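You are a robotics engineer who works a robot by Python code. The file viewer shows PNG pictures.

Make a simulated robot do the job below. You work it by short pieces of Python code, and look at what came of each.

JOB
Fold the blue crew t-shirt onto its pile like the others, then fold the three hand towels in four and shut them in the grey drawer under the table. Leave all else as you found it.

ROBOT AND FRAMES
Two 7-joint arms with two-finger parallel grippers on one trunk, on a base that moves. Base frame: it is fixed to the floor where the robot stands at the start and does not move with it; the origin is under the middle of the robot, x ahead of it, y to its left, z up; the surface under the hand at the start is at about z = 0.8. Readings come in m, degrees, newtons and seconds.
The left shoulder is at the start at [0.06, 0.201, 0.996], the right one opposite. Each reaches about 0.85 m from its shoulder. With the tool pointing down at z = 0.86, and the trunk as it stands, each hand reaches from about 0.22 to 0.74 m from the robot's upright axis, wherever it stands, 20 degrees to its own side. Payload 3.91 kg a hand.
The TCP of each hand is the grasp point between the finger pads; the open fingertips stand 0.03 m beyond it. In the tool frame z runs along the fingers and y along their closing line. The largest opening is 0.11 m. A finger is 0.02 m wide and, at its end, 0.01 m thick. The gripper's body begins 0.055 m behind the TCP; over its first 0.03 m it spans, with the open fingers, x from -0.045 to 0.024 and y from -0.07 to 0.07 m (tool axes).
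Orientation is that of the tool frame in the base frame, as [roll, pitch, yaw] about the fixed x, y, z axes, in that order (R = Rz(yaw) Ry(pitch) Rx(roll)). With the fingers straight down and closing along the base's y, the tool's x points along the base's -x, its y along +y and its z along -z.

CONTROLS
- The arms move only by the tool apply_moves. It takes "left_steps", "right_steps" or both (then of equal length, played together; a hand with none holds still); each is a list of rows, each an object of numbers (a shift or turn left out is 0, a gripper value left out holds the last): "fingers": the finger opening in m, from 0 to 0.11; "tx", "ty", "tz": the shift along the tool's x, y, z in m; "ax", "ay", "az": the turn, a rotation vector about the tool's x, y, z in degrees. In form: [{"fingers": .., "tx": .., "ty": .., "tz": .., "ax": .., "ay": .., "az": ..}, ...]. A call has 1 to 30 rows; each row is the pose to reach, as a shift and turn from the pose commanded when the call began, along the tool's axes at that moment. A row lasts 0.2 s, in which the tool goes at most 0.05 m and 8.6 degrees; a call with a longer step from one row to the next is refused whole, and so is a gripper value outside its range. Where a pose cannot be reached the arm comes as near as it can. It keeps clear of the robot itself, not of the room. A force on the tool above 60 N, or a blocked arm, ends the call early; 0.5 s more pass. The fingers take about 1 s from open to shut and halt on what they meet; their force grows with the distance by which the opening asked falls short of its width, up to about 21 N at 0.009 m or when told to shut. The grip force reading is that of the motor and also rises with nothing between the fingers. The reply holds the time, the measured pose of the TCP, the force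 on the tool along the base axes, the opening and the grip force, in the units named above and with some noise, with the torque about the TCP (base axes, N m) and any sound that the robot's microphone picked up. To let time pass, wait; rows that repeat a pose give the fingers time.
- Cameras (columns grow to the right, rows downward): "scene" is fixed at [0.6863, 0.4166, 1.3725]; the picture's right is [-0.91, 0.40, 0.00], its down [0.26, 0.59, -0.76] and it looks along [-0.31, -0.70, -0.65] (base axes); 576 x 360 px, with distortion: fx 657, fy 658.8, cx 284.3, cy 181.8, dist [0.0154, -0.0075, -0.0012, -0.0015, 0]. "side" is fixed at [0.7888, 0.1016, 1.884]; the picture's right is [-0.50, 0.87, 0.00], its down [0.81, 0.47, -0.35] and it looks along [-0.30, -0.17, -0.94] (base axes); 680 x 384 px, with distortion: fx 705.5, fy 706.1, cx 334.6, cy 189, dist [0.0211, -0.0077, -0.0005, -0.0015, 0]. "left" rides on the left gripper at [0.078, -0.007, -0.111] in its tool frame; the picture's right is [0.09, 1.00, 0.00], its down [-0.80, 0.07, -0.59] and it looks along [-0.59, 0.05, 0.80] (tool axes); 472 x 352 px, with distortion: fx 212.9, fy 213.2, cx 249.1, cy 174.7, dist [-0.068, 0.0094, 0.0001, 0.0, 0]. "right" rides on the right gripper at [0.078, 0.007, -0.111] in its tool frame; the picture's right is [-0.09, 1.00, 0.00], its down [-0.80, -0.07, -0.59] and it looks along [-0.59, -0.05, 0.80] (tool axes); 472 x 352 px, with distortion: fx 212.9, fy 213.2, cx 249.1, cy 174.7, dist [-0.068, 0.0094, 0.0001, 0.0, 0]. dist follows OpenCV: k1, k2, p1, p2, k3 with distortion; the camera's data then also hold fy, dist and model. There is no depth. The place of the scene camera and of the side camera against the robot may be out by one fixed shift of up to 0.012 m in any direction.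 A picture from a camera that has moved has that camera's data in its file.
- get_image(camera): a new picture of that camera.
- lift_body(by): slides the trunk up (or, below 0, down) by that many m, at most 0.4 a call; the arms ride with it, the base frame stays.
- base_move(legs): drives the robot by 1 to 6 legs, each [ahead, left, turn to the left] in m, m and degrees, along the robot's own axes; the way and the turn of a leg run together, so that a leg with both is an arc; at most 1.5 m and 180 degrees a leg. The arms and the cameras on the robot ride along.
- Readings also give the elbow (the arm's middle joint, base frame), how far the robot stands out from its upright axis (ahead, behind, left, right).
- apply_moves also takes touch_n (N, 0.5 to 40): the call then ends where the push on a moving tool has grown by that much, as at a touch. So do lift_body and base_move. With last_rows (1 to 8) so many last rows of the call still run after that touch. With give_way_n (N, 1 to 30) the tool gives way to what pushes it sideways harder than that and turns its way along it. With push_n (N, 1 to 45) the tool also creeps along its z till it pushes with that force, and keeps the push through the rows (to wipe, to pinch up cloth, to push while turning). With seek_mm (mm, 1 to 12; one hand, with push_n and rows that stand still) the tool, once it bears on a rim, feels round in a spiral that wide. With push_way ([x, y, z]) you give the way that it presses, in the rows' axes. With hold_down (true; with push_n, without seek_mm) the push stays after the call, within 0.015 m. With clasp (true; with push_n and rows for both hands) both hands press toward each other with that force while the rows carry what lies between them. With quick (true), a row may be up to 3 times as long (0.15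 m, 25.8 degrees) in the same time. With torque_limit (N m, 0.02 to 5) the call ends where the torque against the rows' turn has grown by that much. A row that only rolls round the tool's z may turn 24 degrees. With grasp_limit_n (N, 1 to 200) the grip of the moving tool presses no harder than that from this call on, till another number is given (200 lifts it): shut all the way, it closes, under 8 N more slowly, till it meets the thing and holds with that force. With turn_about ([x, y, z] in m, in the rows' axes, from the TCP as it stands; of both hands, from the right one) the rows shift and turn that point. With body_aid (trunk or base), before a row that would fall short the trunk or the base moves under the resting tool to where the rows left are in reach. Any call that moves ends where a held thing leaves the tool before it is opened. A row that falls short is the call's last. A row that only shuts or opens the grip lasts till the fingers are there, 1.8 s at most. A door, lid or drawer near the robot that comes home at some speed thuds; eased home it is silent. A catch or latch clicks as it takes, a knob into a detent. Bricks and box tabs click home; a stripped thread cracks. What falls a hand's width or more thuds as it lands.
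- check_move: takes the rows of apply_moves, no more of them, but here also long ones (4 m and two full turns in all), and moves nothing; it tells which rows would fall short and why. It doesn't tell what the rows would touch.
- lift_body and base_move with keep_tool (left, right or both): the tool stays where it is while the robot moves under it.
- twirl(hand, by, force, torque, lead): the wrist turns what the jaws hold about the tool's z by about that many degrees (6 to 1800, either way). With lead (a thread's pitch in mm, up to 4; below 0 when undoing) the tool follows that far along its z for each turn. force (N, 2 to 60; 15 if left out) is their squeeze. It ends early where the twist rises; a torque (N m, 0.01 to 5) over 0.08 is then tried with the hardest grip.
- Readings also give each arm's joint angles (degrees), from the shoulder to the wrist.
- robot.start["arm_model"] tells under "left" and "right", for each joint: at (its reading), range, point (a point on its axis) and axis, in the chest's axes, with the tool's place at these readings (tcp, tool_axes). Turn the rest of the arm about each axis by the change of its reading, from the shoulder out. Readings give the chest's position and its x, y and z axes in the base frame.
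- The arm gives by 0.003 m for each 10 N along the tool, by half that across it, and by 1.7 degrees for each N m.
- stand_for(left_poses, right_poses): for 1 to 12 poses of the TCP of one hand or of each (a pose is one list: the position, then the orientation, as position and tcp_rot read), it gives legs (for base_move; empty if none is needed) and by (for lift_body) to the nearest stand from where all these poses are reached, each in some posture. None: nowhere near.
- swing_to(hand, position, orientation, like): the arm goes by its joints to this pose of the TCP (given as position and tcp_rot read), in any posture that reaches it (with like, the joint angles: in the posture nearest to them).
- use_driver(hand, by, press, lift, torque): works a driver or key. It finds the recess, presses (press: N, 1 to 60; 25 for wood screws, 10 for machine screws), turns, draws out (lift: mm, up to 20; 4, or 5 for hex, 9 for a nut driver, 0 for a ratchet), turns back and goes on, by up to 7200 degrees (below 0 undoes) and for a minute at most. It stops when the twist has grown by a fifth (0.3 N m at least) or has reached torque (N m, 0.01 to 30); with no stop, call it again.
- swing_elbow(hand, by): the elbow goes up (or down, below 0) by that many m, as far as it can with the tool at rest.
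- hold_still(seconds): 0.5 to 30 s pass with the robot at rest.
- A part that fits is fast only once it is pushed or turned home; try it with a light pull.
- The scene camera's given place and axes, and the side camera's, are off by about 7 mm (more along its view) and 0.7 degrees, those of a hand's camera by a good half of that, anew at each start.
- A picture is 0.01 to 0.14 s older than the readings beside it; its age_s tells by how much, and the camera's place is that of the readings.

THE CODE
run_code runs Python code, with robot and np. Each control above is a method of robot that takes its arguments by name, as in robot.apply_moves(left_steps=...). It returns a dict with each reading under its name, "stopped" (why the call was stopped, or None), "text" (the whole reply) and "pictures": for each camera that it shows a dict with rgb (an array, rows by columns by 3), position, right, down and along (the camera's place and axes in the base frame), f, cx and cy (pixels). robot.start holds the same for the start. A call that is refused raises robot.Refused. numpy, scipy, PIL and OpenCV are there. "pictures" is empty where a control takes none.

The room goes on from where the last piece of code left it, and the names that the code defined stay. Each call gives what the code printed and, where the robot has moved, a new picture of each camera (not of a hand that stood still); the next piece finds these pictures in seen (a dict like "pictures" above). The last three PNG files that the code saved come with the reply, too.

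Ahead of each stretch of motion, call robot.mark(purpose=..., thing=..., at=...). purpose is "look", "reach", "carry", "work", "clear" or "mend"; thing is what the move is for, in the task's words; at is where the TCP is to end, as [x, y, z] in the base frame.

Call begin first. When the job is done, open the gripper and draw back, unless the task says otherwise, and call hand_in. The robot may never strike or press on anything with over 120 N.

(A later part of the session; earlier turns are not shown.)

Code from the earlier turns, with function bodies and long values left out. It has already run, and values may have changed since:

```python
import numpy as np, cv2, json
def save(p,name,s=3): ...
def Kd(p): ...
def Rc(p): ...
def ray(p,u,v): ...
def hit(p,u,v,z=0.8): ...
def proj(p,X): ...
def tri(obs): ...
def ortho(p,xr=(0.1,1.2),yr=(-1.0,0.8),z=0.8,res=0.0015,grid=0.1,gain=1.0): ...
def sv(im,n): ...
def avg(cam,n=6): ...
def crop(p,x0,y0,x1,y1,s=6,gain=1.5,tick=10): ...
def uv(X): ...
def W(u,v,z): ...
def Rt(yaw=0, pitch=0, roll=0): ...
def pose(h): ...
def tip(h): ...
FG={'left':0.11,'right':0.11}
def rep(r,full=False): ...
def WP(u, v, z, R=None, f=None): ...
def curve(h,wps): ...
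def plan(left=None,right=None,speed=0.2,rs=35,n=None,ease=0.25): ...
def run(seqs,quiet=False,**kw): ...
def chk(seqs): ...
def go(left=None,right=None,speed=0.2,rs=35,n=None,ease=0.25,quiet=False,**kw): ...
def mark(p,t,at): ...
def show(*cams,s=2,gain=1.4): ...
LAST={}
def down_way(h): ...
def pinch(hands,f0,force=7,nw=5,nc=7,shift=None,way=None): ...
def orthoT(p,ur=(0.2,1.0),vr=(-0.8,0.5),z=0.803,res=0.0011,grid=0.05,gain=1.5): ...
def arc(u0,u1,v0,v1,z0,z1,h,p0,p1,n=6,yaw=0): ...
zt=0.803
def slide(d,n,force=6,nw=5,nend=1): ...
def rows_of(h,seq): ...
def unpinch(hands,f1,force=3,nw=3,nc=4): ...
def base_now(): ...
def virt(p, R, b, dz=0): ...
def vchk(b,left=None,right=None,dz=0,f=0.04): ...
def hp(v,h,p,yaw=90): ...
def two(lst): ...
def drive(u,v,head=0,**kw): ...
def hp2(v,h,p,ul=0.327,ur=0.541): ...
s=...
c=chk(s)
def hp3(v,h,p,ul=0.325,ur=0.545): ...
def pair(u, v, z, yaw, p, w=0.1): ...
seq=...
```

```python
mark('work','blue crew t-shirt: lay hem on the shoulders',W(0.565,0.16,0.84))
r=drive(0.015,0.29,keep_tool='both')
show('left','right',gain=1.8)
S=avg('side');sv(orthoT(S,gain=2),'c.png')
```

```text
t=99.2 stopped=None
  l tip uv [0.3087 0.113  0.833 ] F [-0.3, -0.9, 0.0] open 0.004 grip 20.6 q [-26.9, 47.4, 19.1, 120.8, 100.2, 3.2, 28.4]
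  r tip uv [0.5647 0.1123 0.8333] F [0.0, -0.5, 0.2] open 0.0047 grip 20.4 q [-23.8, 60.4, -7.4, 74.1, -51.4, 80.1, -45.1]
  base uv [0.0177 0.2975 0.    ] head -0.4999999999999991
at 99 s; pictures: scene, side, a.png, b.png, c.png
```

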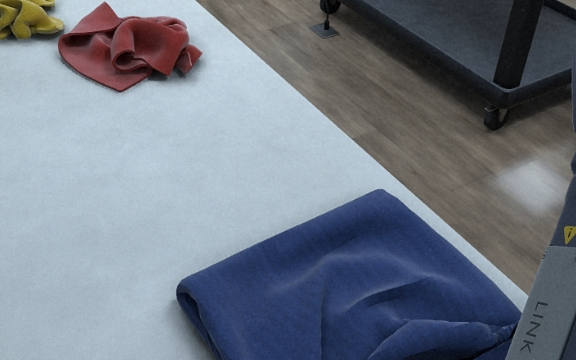

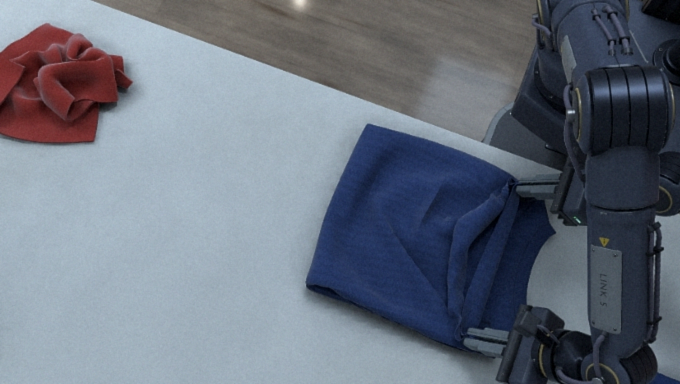

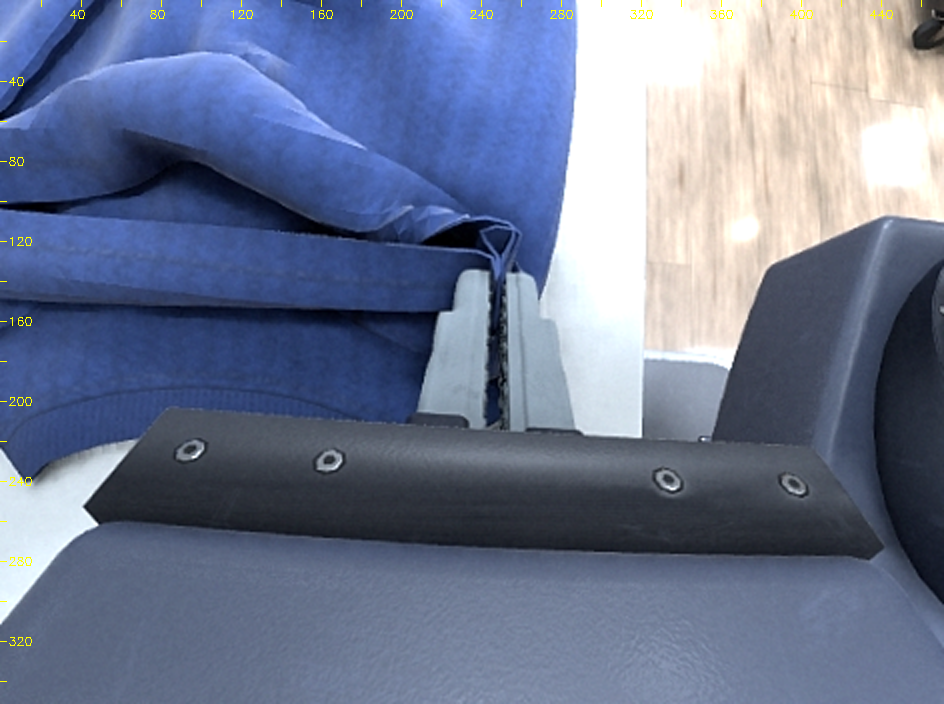

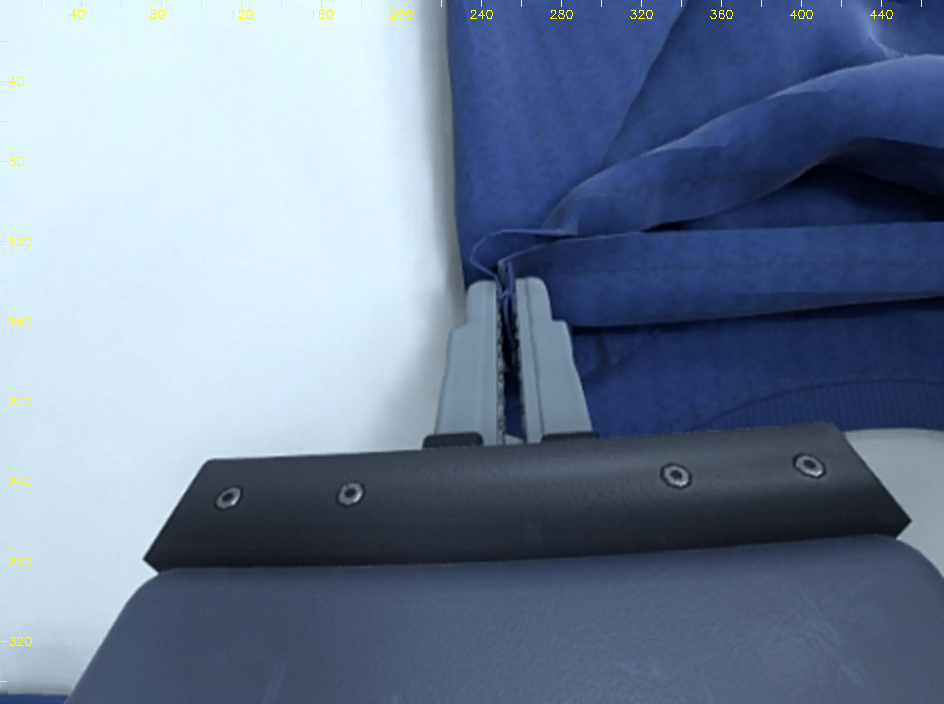

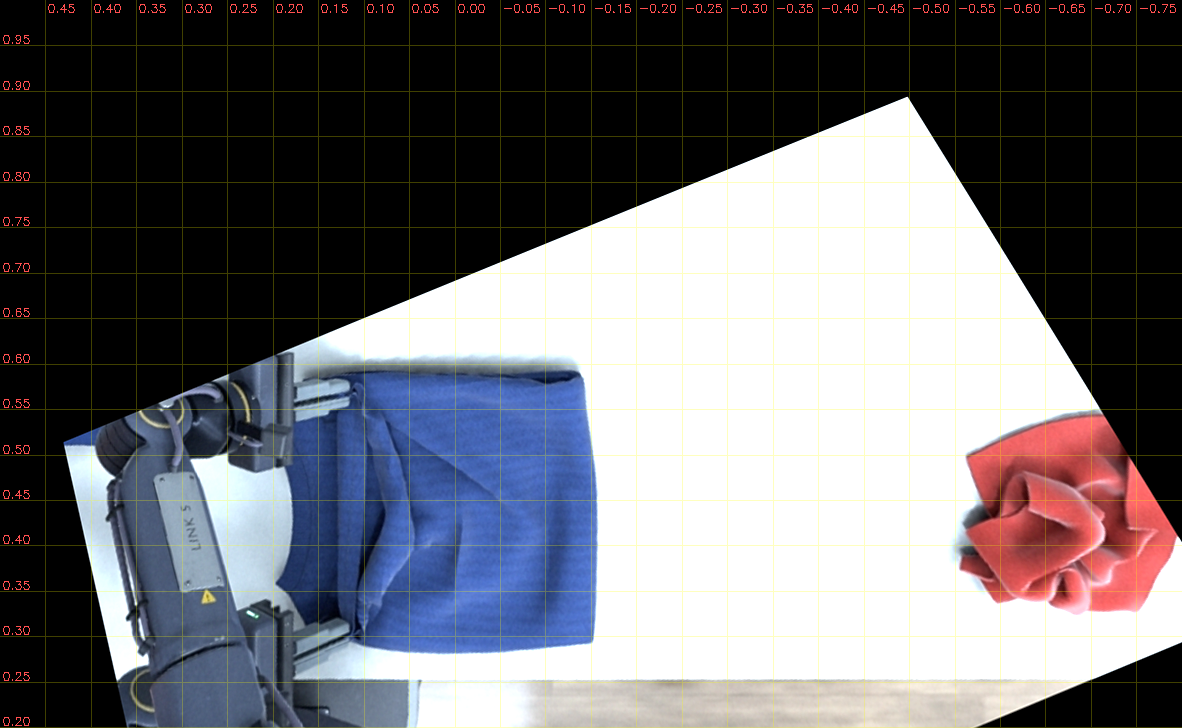

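```python
FG['left']=FG['right']=1e-4
s=plan(**two([hp2(0.137,0.024,-52,0.309,0.564)]),speed=0.05,rs=15);c=chk(s)
if 'short' not in c['text']:
    r=run(s,quiet=True)
    mark('clear','blue crew t-shirt',W(0.55,0.2,0.87))
    r=go(left=[WP(0.312,0.139,zt+0.024,Rt(90,-52),0.04),WP(0.322,0.165,zt+0.04,Rt(90,-50),0.065)],right=[WP(0.561,0.139,zt+0.024,Rt(90,-52),0.04),WP(0.548,0.165,zt+0.04,Rt(90,-50),0.065)],speed=0.07)
    show('left','right',gain=2.2)
    S=avg('side');sv(orthoT(S,(0.2,0.7),(-0.25,0.35),res=0.0006,gain=2.4),'c.png')
```

```text
4 rows: every row is in reach
t=102.1 stopped=None
  l tip uv [0.3228 0.1654 0.8424] F [0.1, -0.6, -0.5] open 0.065 grip 0.0 q [-30.1, 41.3, -0.1, 128.3, 103.0, 26.0, 19.7]
  r tip uv [0.5478 0.1646 0.8427] F [0.2, -0.6, -0.5] open 0.0655 grip 0.2 q [-31.6, 66.4, -8.1, 70.1, -51.3, 88.9, -40.8]
   left joints allow a turn about the tool's z of: [200.0, -220.0] | right joints allow a turn about the tool's z of: [210.0, -140.0]
at 102 s; pictures: scene, right, left, side, a.png, b.png, c.png
```

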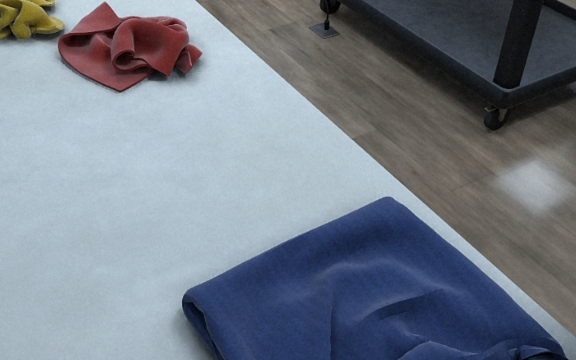

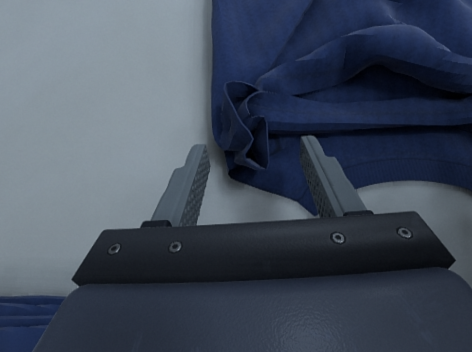

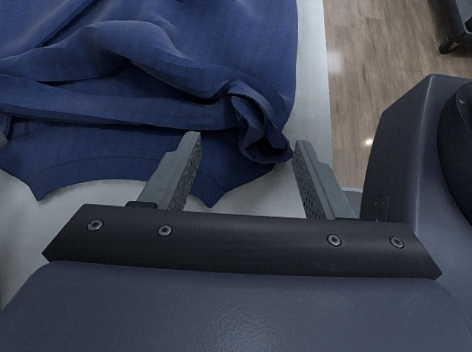

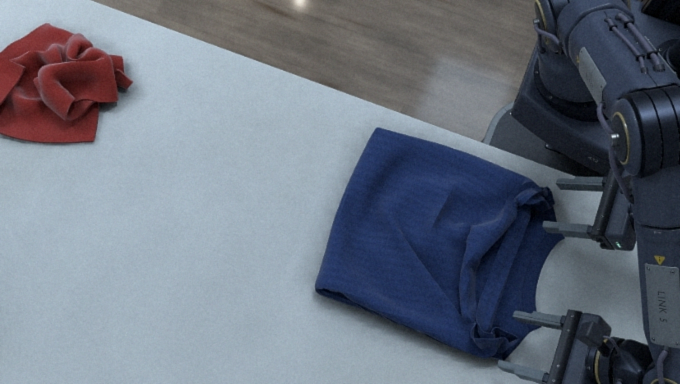

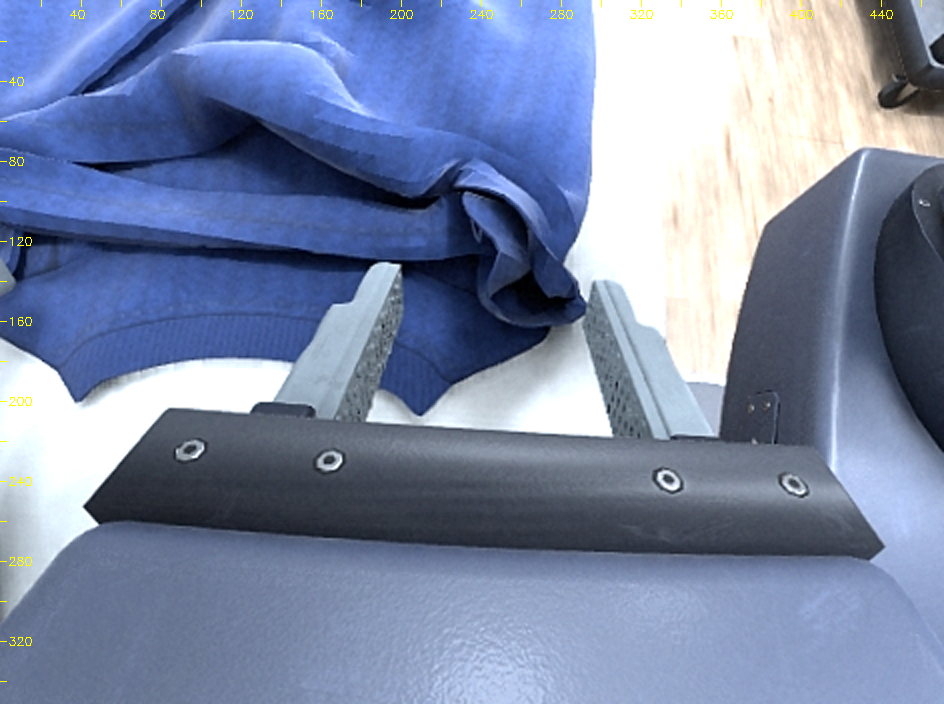

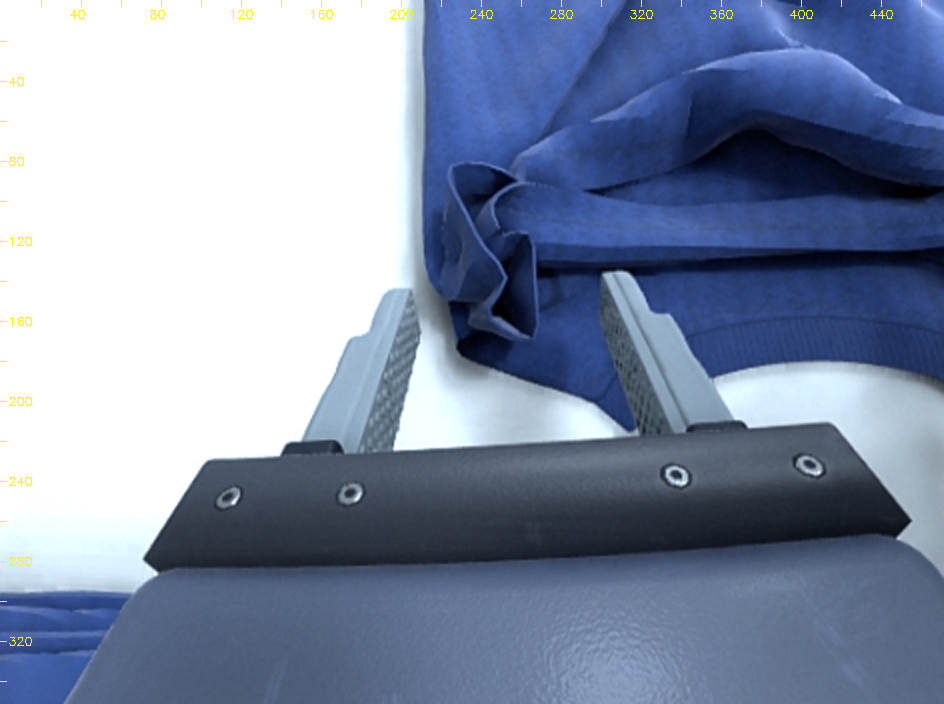

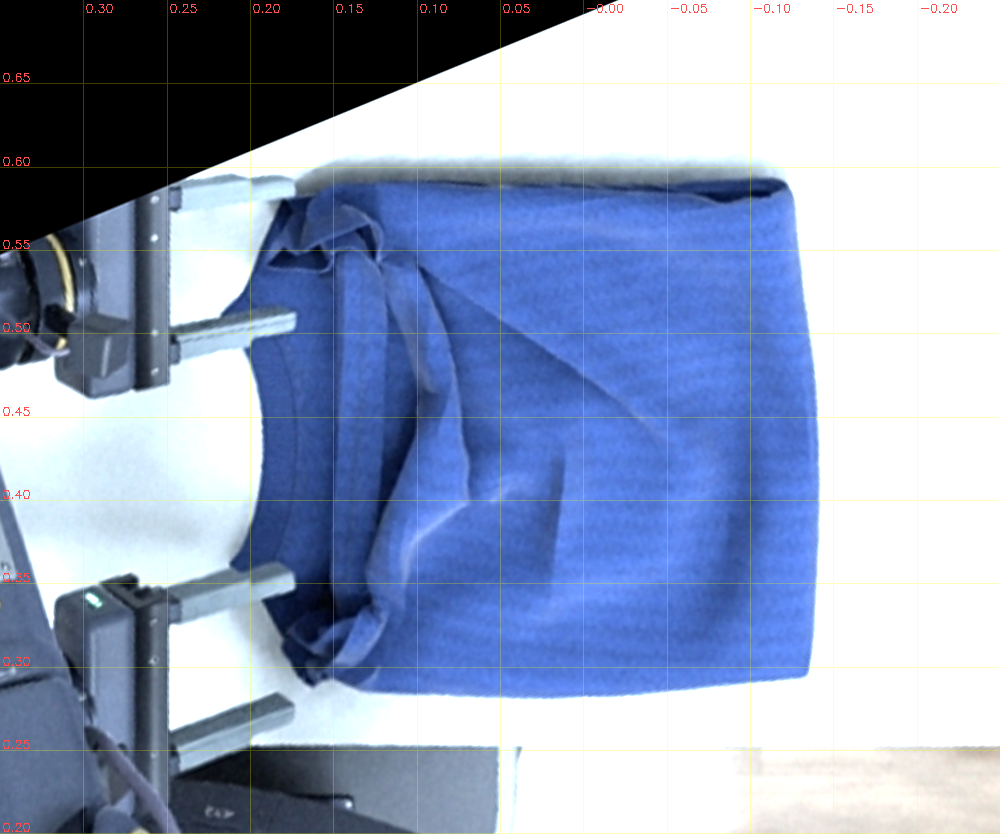

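```python
L=LAST['left'];Rr=LAST['right']
for n,q,z in[('edge',(295,90),0.812),('edge',(292,152),0.81),('sh',(272,170),0.803),('neck',(209,207),0.802),('neck2',(38,200),0.802),('band',(190,130),0.81),('bunch',(240,145),0.825)]:print('L',n,uv(hit(L,*q,z)))
for n,q,z in[('edge',(211,100),0.812),('edge',(214,138),0.812),('sh',(228,174),0.803),('neck',(315,214),0.802),('band',(300,133),0.81),('bunch',(268,140),0.825),('pile',(20,295),0.803)]:print('R',n,uv(hit(Rr,*q,z)))
```

```text
L edge [0.2802 0.0893 0.812 ]
L edge [0.2822 0.1542 0.81  ]
L sh [0.2991 0.1709 0.803 ]
L neck [0.3536 0.2086 0.802 ]
L neck2 [0.5075 0.2143 0.802 ]
L band [0.3773 0.1407 0.81  ]
L bunch [0.3304 0.1574 0.825 ]
R edge [0.5841 0.1012 0.812 ]
R edge [0.5815 0.1419 0.812 ]
R sh [0.5709 0.175  0.803 ]
R neck [0.4956 0.2162 0.802 ]
R band [0.5019 0.1427 0.81  ]
R bunch [0.5325 0.1535 0.825 ]
R pile [0.7756 0.2787 0.803 ]
at 102 s; pictures: none, as the robot has not moved
```

```python
mark('reach','blue crew t-shirt: pinch both shoulder corners',W(0.54,0.16,0.83))
r=go(left=[WP(0.309,0.158,zt+0.034,Rt(90,-47),0.064),WP(0.308,0.146,zt+0.014,Rt(90,-44),0.064)],right=[WP(0.555,0.158,zt+0.034,Rt(90,-47),0.064),WP(0.556,0.146,zt+0.014,Rt(90,-44),0.064)],speed=0.07,quiet=True)
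def pinch2(hands,f0,force=8,nw=4,nc=8,pre=None,dur=None,way=None,nend=2):
    steps={}
    for h in hands:
        Ra=pose(h)[1];d0=Ra.T@pre[h] if pre and h in pre else np.zeros(3);d1=Ra.T@dur[h] if dur and h in dur else np.zeros(3)
        fh=f0[h] if isinstance(f0,dict) else f0
        ks=[0]*nw+list(np.linspace(0,1,nc+1)[1:])+[1]*nend;rows=[]
        for k in ks:
            d=d0+d1*min(1,k*1.15);rows.append(dict(tx=float(d[0]),ty=float(d[1]),tz=float(d[2]),fingers=float(fh*(1-k))))
        steps[h+'_steps']=rows;FG[h]=1e-4
    way=way or [float(x) for x in np.mean([down_way(h) for h in hands],0)]
    return rep(robot.apply_moves(**steps,push_n=force,push_way=way))
r=pinch2(['left','right'],0.064,force=9,nw=5,nc=8,dur={'left':W(0.014,0,0),'right':W(-0.014,0,0)})
show('left','right',gain=2.2)
S=avg('side');sv(orthoT(S,(0.2,0.7),(-0.25,0.35),res=0.0006,gain=2.4),'c.png')
```

```text
t=106.8 stopped=None
  l tip uv [0.3221 0.1458 0.809 ] F [1.5, 1.6, 10.9] open 0.0073 grip 16.8 q [-34.8, 47.6, -0.4, 124.2, 107.7, 20.9, 18.7]
  r tip uv [0.5416 0.1466 0.8087] F [-1.4, -2.7, 7.7] open 0.007 grip 16.4 q [-27.8, 64.6, -7.3, 75.7, -50.9, 80.7, -39.4]
   left joints allow a turn about the tool's z of: [220.0, -220.0] | right joints allow a turn about the tool's z of: [190.0, -140.0]
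at 107 s; pictures: scene, right, left, side, a.png, b.png, c.png
```

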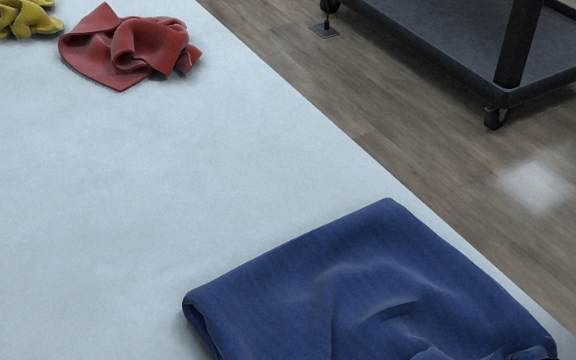

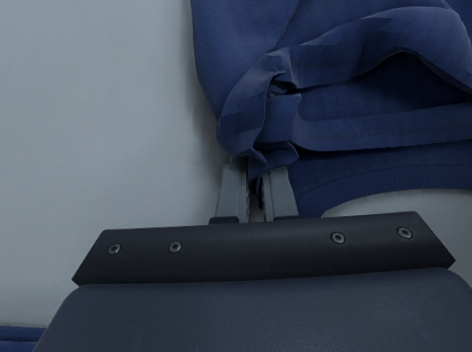

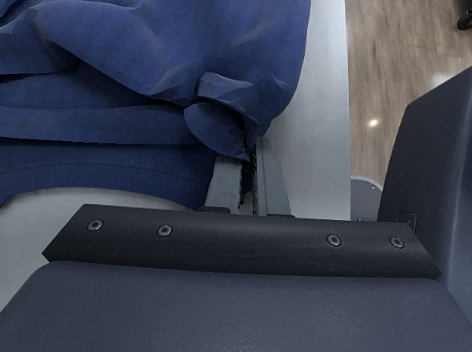

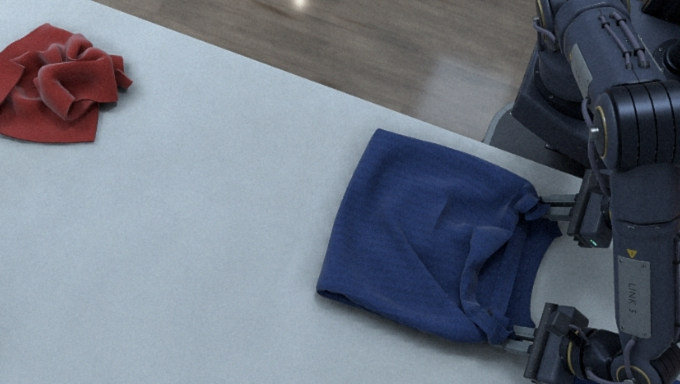

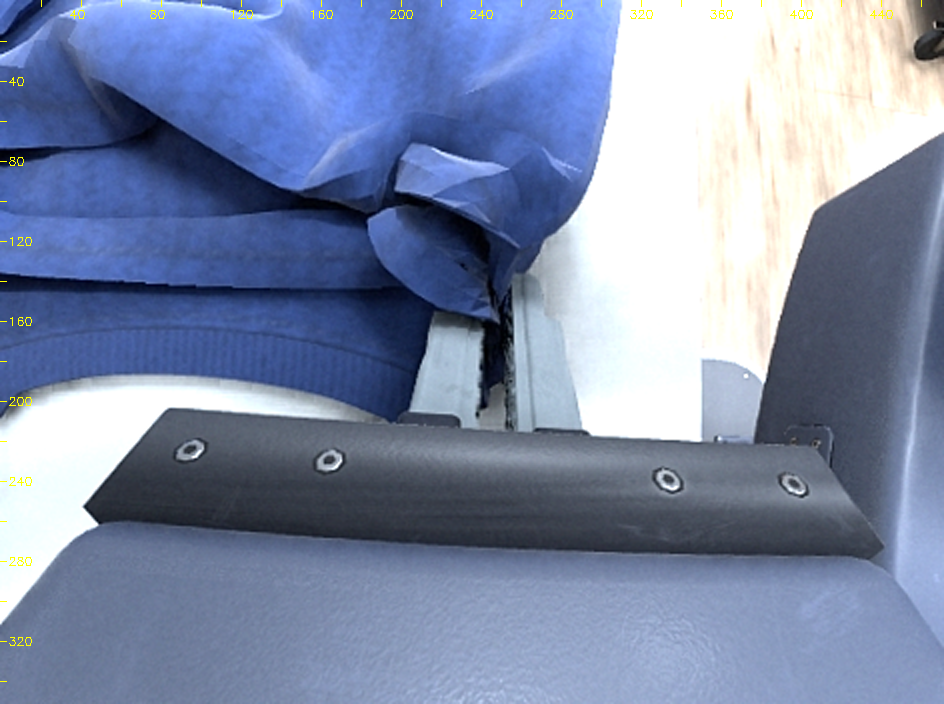

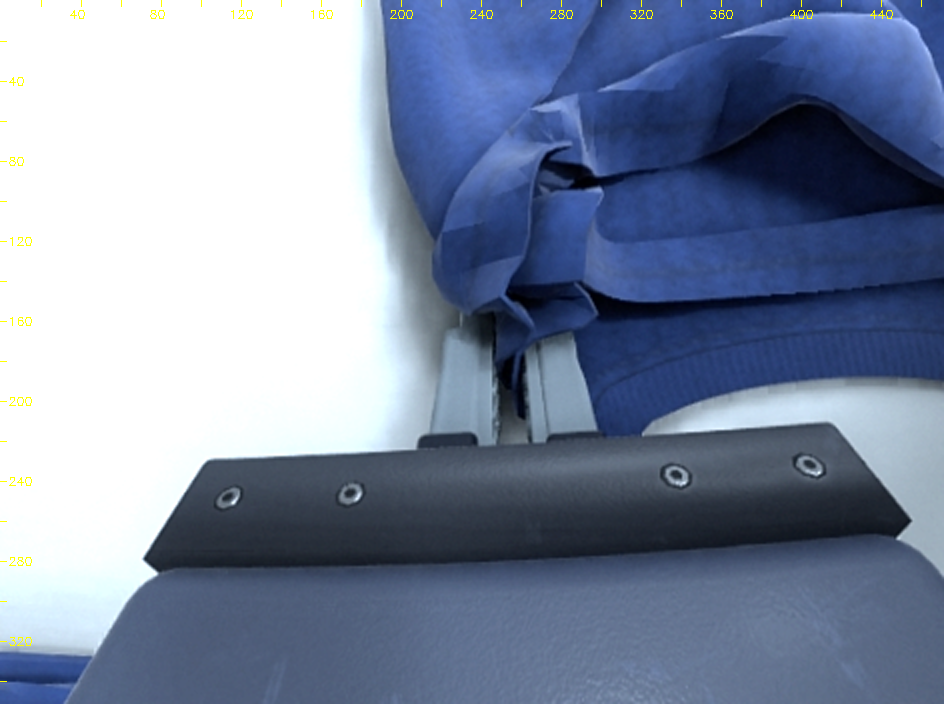

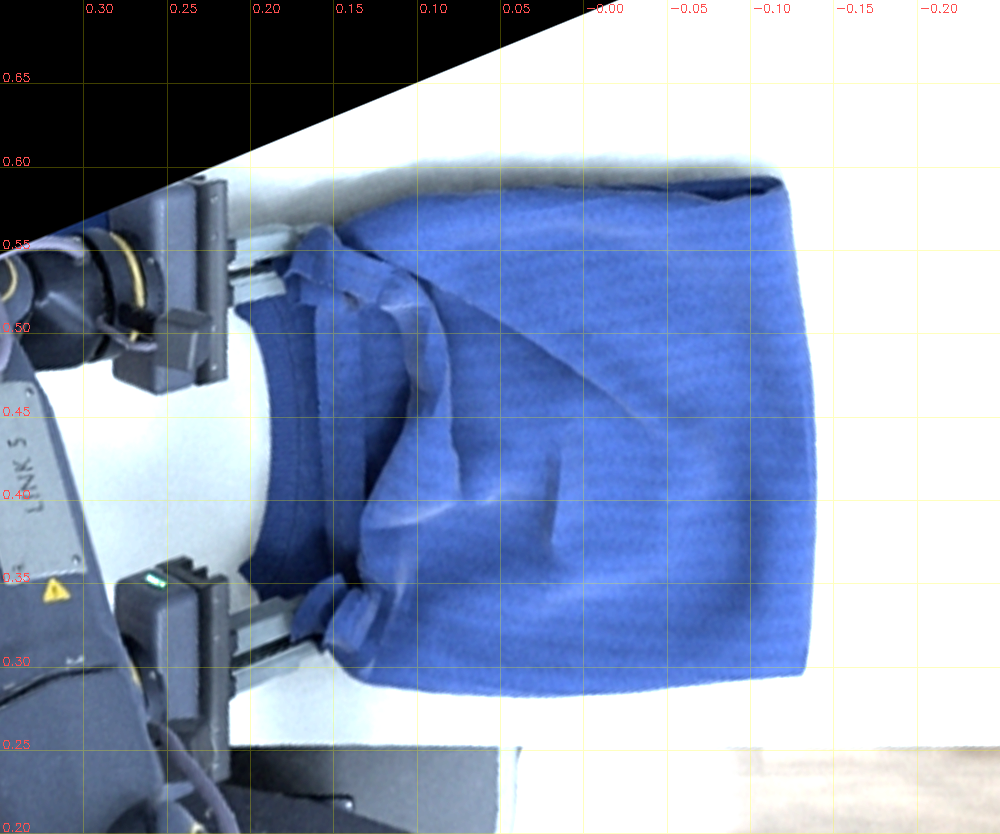

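```python
L=avg('left',8);Rr=avg('right',8)
sv(np.hstack([crop(L,190,70,300,220,7,3.0),crop(Rr,205,70,315,220,7,3.6)]),'a.png')
```

```text
at 107 s; pictures: a.png
```

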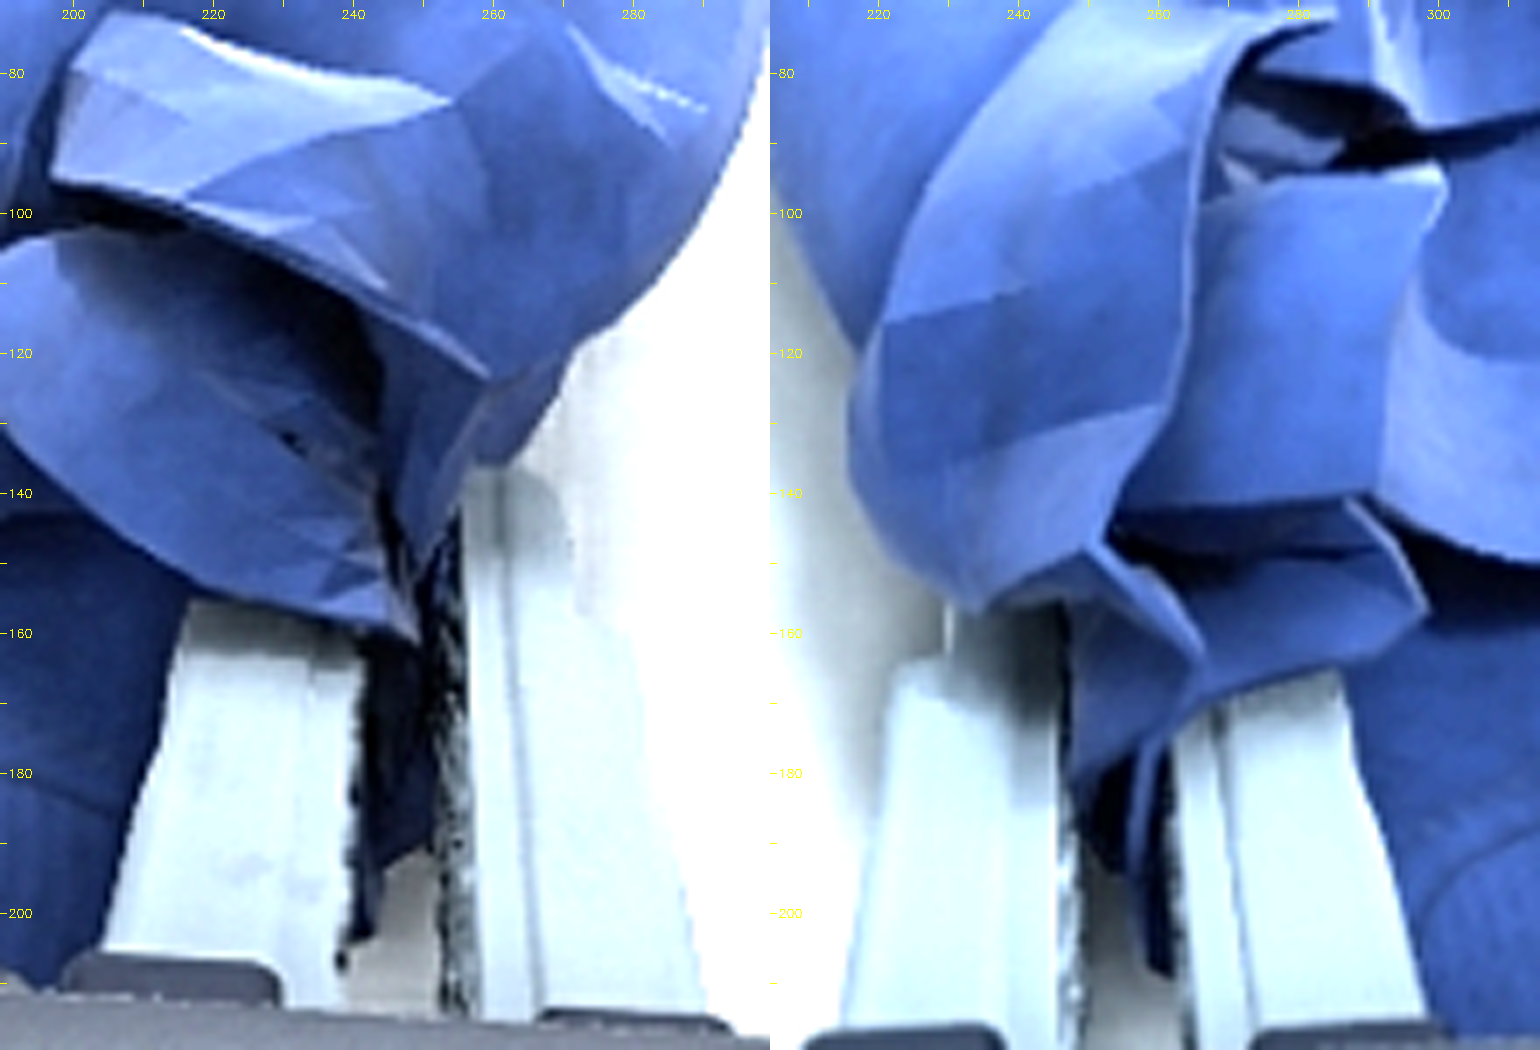

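```python
mark('carry','blue crew t-shirt: onto its pile',W(0.50,0.30,0.89))
FG['left']=FG['right']=1e-4
s=plan(**two([pair(0.433,0.135,0.85,90,-42,0.111),pair(0.435,0.11,0.95,89,-30,0.113)]),speed=0.12);c=chk(s)
if 'short' not in c['text']:
    r=run(s);show('left','right',gain=2.2)
```

```text
7 rows: every row is in reach
t=108.8 stopped=None
  l tip uv [0.3233 0.1109 0.9493] F [2.1, 0.2, -0.9] open 0.0065 grip 15.7 q [-73.6, 35.7, -29.9, 104.7, 36.2, 42.1, 112.0]
  r tip uv [0.5471 0.1049 0.9492] F [-2.5, -0.6, -0.8] open 0.007 grip 16.7 q [-22.7, 42.2, -3.3, 75.8, -43.6, 85.4, -56.3]
   left joints allow a turn about the tool's z of: [360.0, -70.0] | right joints allow a turn about the tool's z of: [210.0, -120.0]
at 109 s; pictures: scene, right, left, side, a.png, b.png
```

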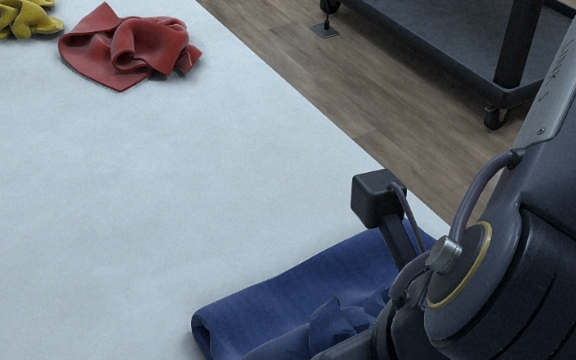

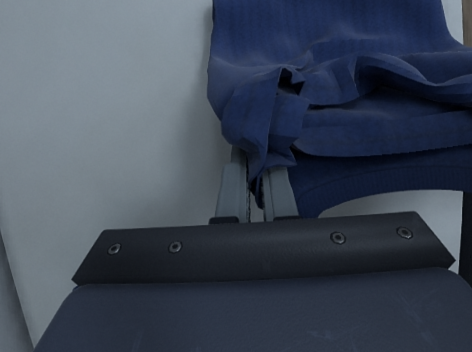

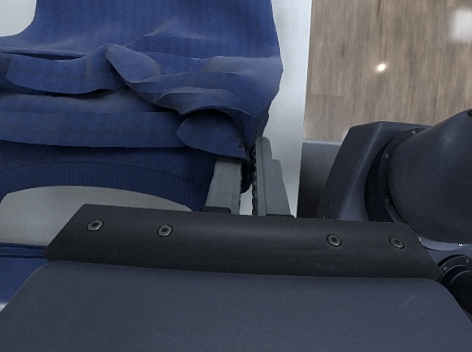

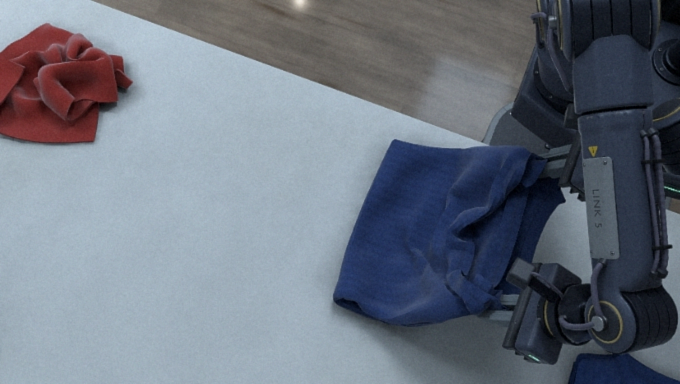

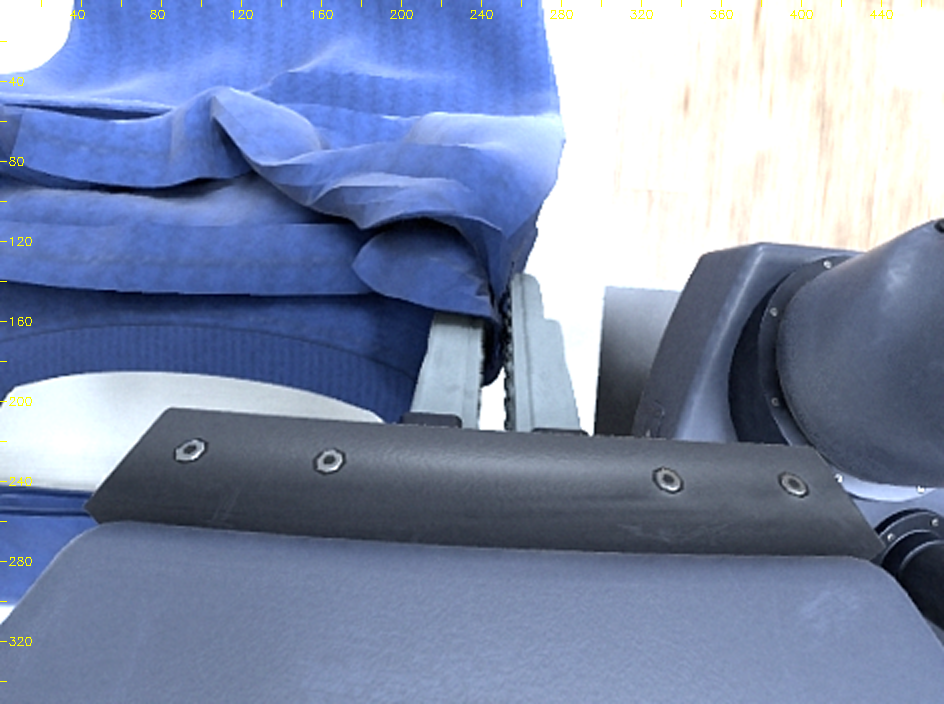

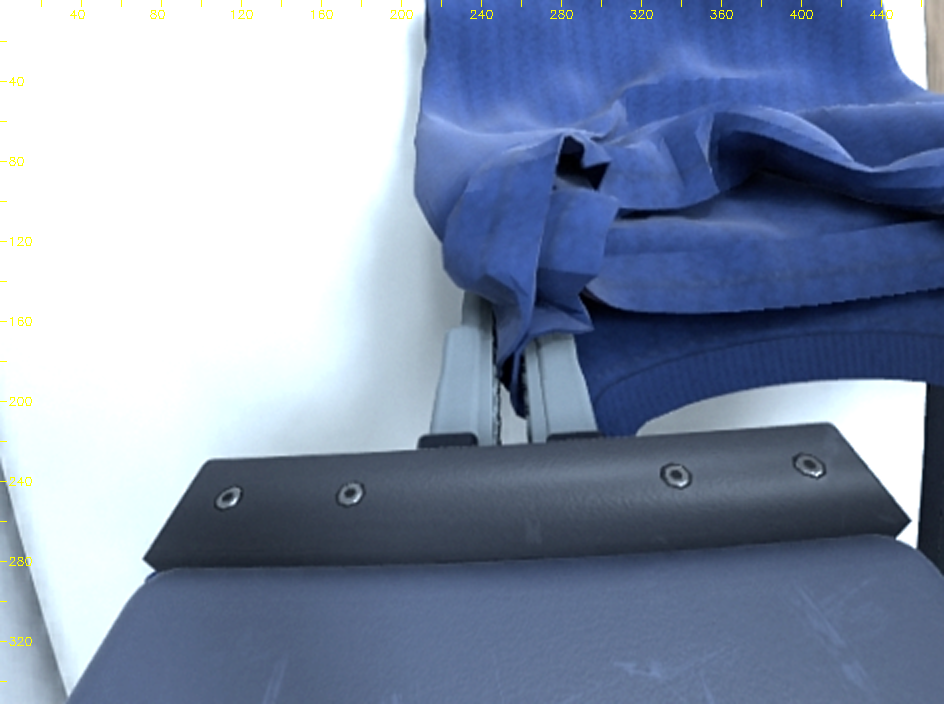

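```python
r=rep(robot.lift_body(by=0.11))
FG['left']=FG['right']=1e-4
w=0.1105
path=[pair(0.44,0.11,1.12,85,-15,w),pair(0.46,0.16,1.19,66,3,w),pair(0.53,0.26,1.22,38,28,w),pair(0.66,0.37,1.22,15,48,w),pair(0.79,0.425,1.20,3,60,w)]
s=plan(**two(path),speed=0.16,rs=28);c=chk(s)
if 'short' not in c['text']:
    r=run(s);show('left','right',gain=2.0)
```

```text
t=111.1 stopped=None
  l tip uv [0.3232 0.1109 1.0586] F [2.1, 0.1, -0.6] open 0.0065 grip 15.7 q [-73.6, 35.8, -30.1, 104.9, 36.7, 42.0, 111.5]
  r tip uv [0.5467 0.1054 1.0582] F [-2.2, -0.7, -1.0] open 0.007 grip 16.8 q [-22.6, 42.2, -3.1, 76.1, -43.8, 85.3, -56.0]
30 rows: every row is in reach
t=118.8 stopped=None
  l tip uv [0.7849 0.5351 1.2005] F [0.0, -1.5, -0.5] open 0.006 grip 14.3 q [-16.3, 36.6, -19.8, 66.2, -22.0, 19.8, 15.3]
  r tip uv [0.7955 0.3173 1.2016] F [-0.7, 1.4, -1.1] open 0.006 grip 13.7 q [-37.8, 56.3, -24.4, 48.2, -30.4, 30.9, 37.3]
   left joints allow a turn about the tool's z of: [210.0, -210.0] | right joints allow a turn about the tool's z of: [170.0, -220.0]
at 120 s; pictures: scene, right, left, side, a.png, b.png
```

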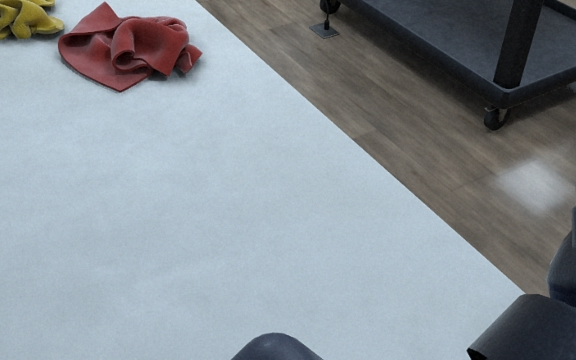

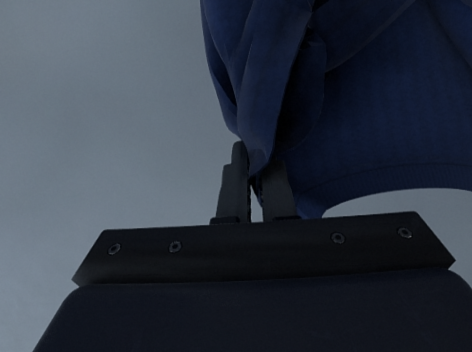

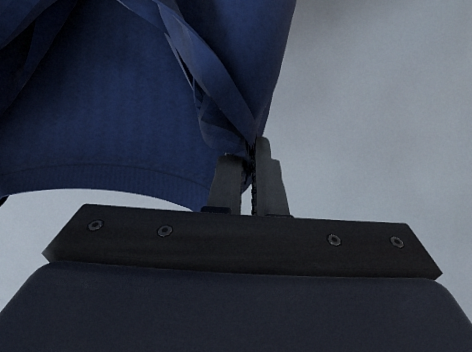

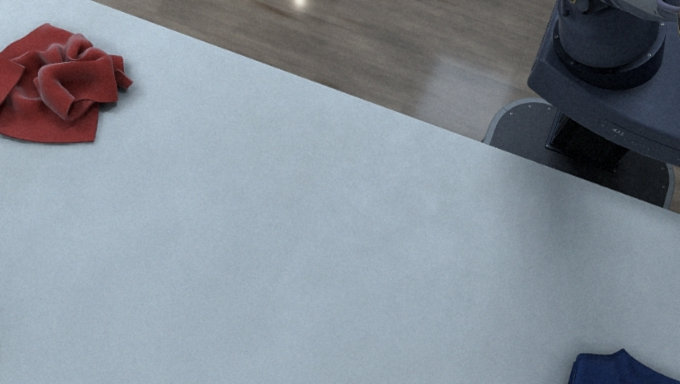

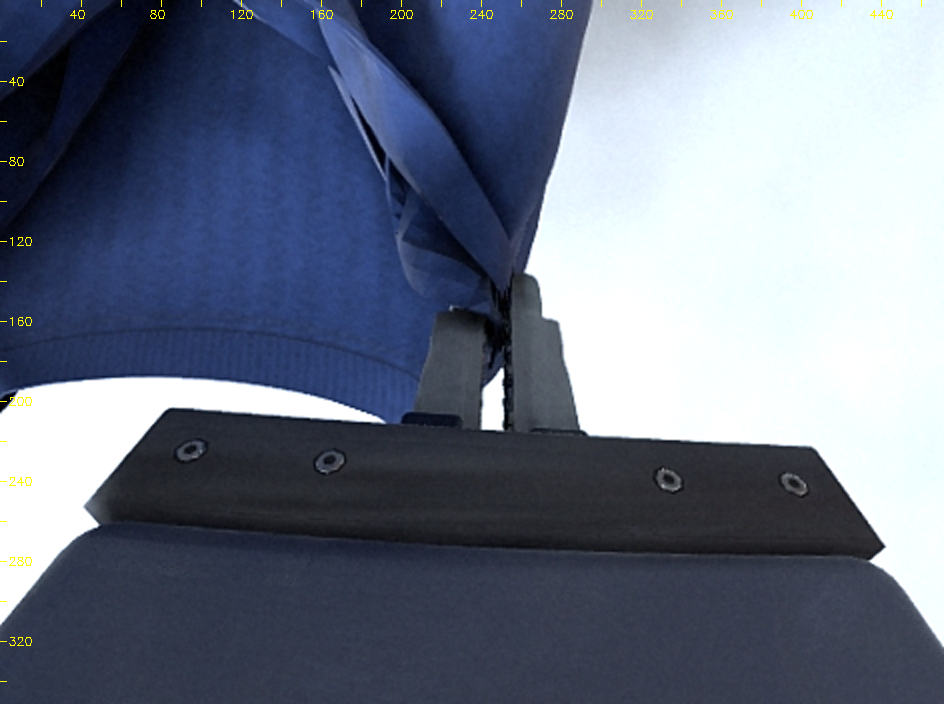

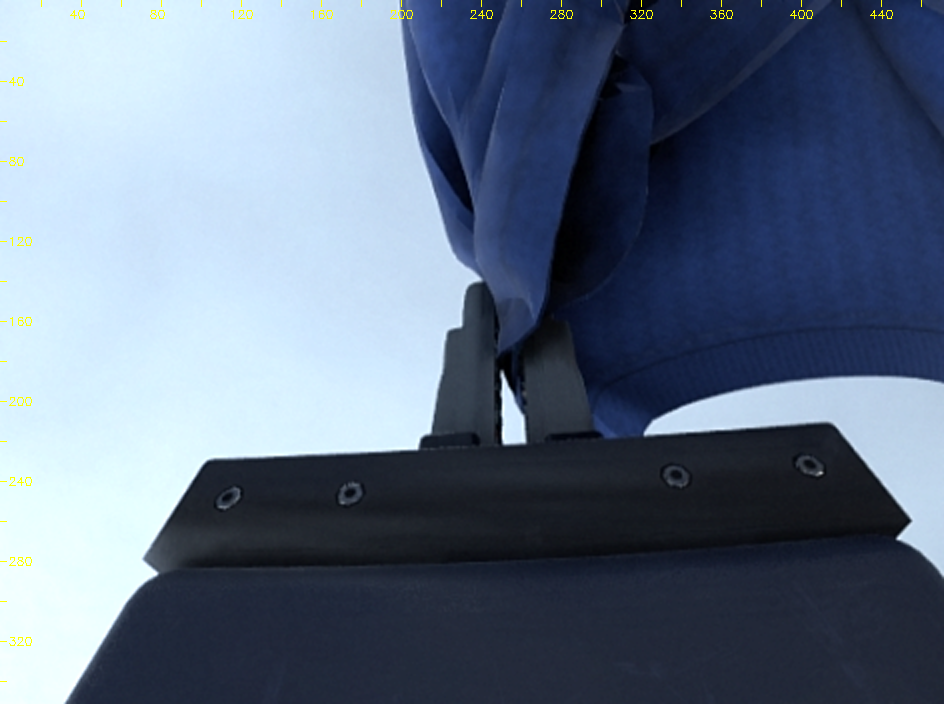

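```python
FG['left']=FG['right']=1e-4
path=[pair(0.835,0.426,1.175,2.5,63,w),pair(0.80,0.424,1.115,2.5,64,w),pair(0.69,0.418,1.0,2.5,65,w),pair(0.60,0.413,0.915,2.5,66,w)]
s=plan(**two(path),speed=0.11,rs=28);c=chk(s)
if 'short' not in c['text']:
    r=run(s);show('left','right',gain=2.0)
```

```text
22 rows: every row is in reach
t=126.2 stopped=None
  l tip uv [0.596  0.5251 0.9134] F [-0.1, -1.7, -0.1] open 0.006 grip 14.1 q [26.6, 50.8, 19.0, 122.0, 2.3, -60.0, -37.7]
  r tip uv [0.6048 0.3044 0.9144] F [-0.9, 1.3, -0.9] open 0.006 grip 15.0 q [-76.6, 96.4, -63.5, 107.9, 7.8, -27.3, 63.7]
   left joints allow a turn about the tool's z of: [10.0, -90.0] | right joints allow a turn about the tool's z of: [280.0, 0.0]
at 126 s; pictures: scene, right, left, side, a.png, b.png
```

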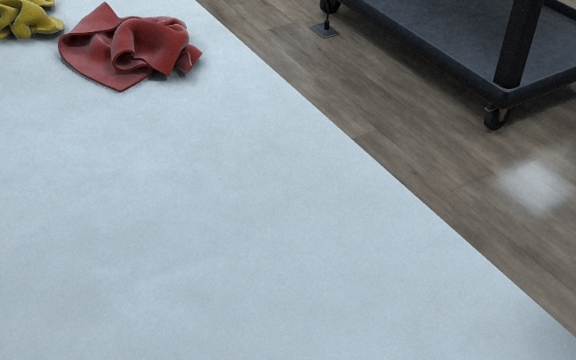

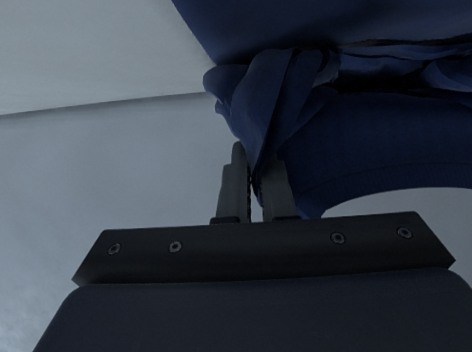

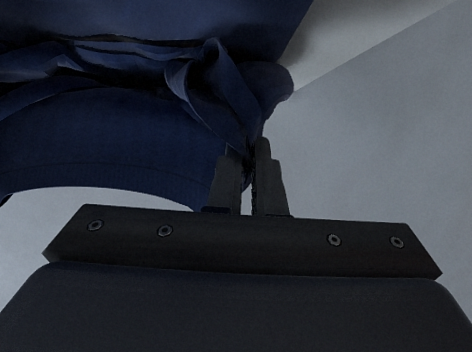

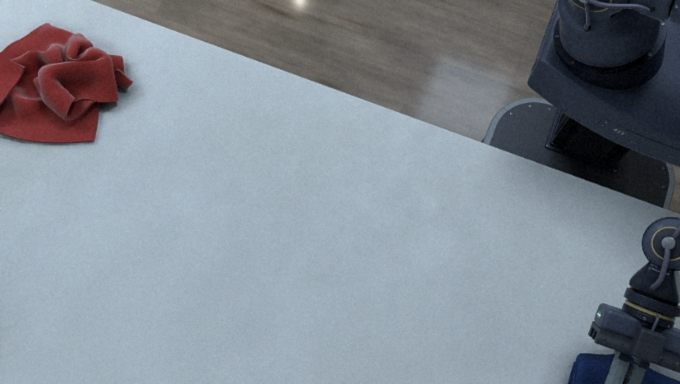

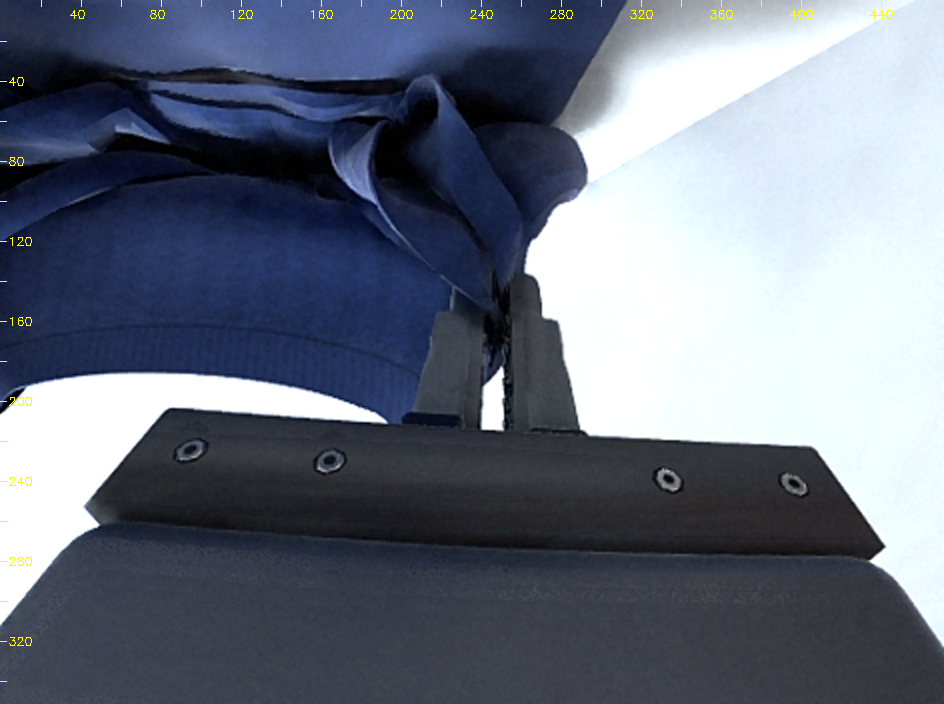

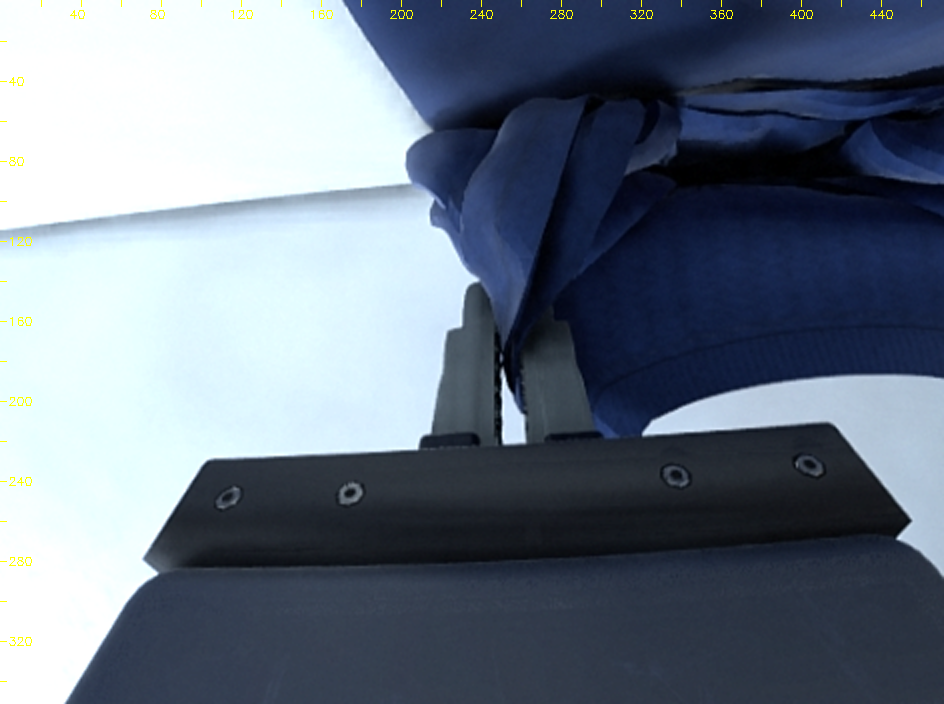

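```python
FG['left']=FG['right']=1e-4
s=plan(**two([pair(0.565,0.411,0.882,2.5,67,w),pair(0.535,0.41,0.864,2.5,68,w)]),speed=0.07,rs=28);c=chk(s)
if 'short' not in c['text']:
    r=run(s);show('left','right',gain=2.0)
```

```text
7 rows: every row is in reach
t=128.6 stopped=None
  l tip uv [0.5309 0.5195 0.8652] F [0.7, -1.3, 1.2] open 0.006 grip 13.8 q [30.2, 61.2, 14.6, 129.6, -7.4, -78.1, -36.2]
  r tip uv [0.5403 0.2991 0.8645] F [0.5, 1.9, 1.2] open 0.006 grip 14.6 q [-77.5, 96.5, -47.5, 115.3, 34.9, -40.8, 40.3]
   left joints allow a turn about the tool's z of: [10.0, -100.0] | right joints allow a turn about the tool's z of: [270.0, 0.0]
at 129 s; pictures: scene, right, left, side, a.png, b.png
```

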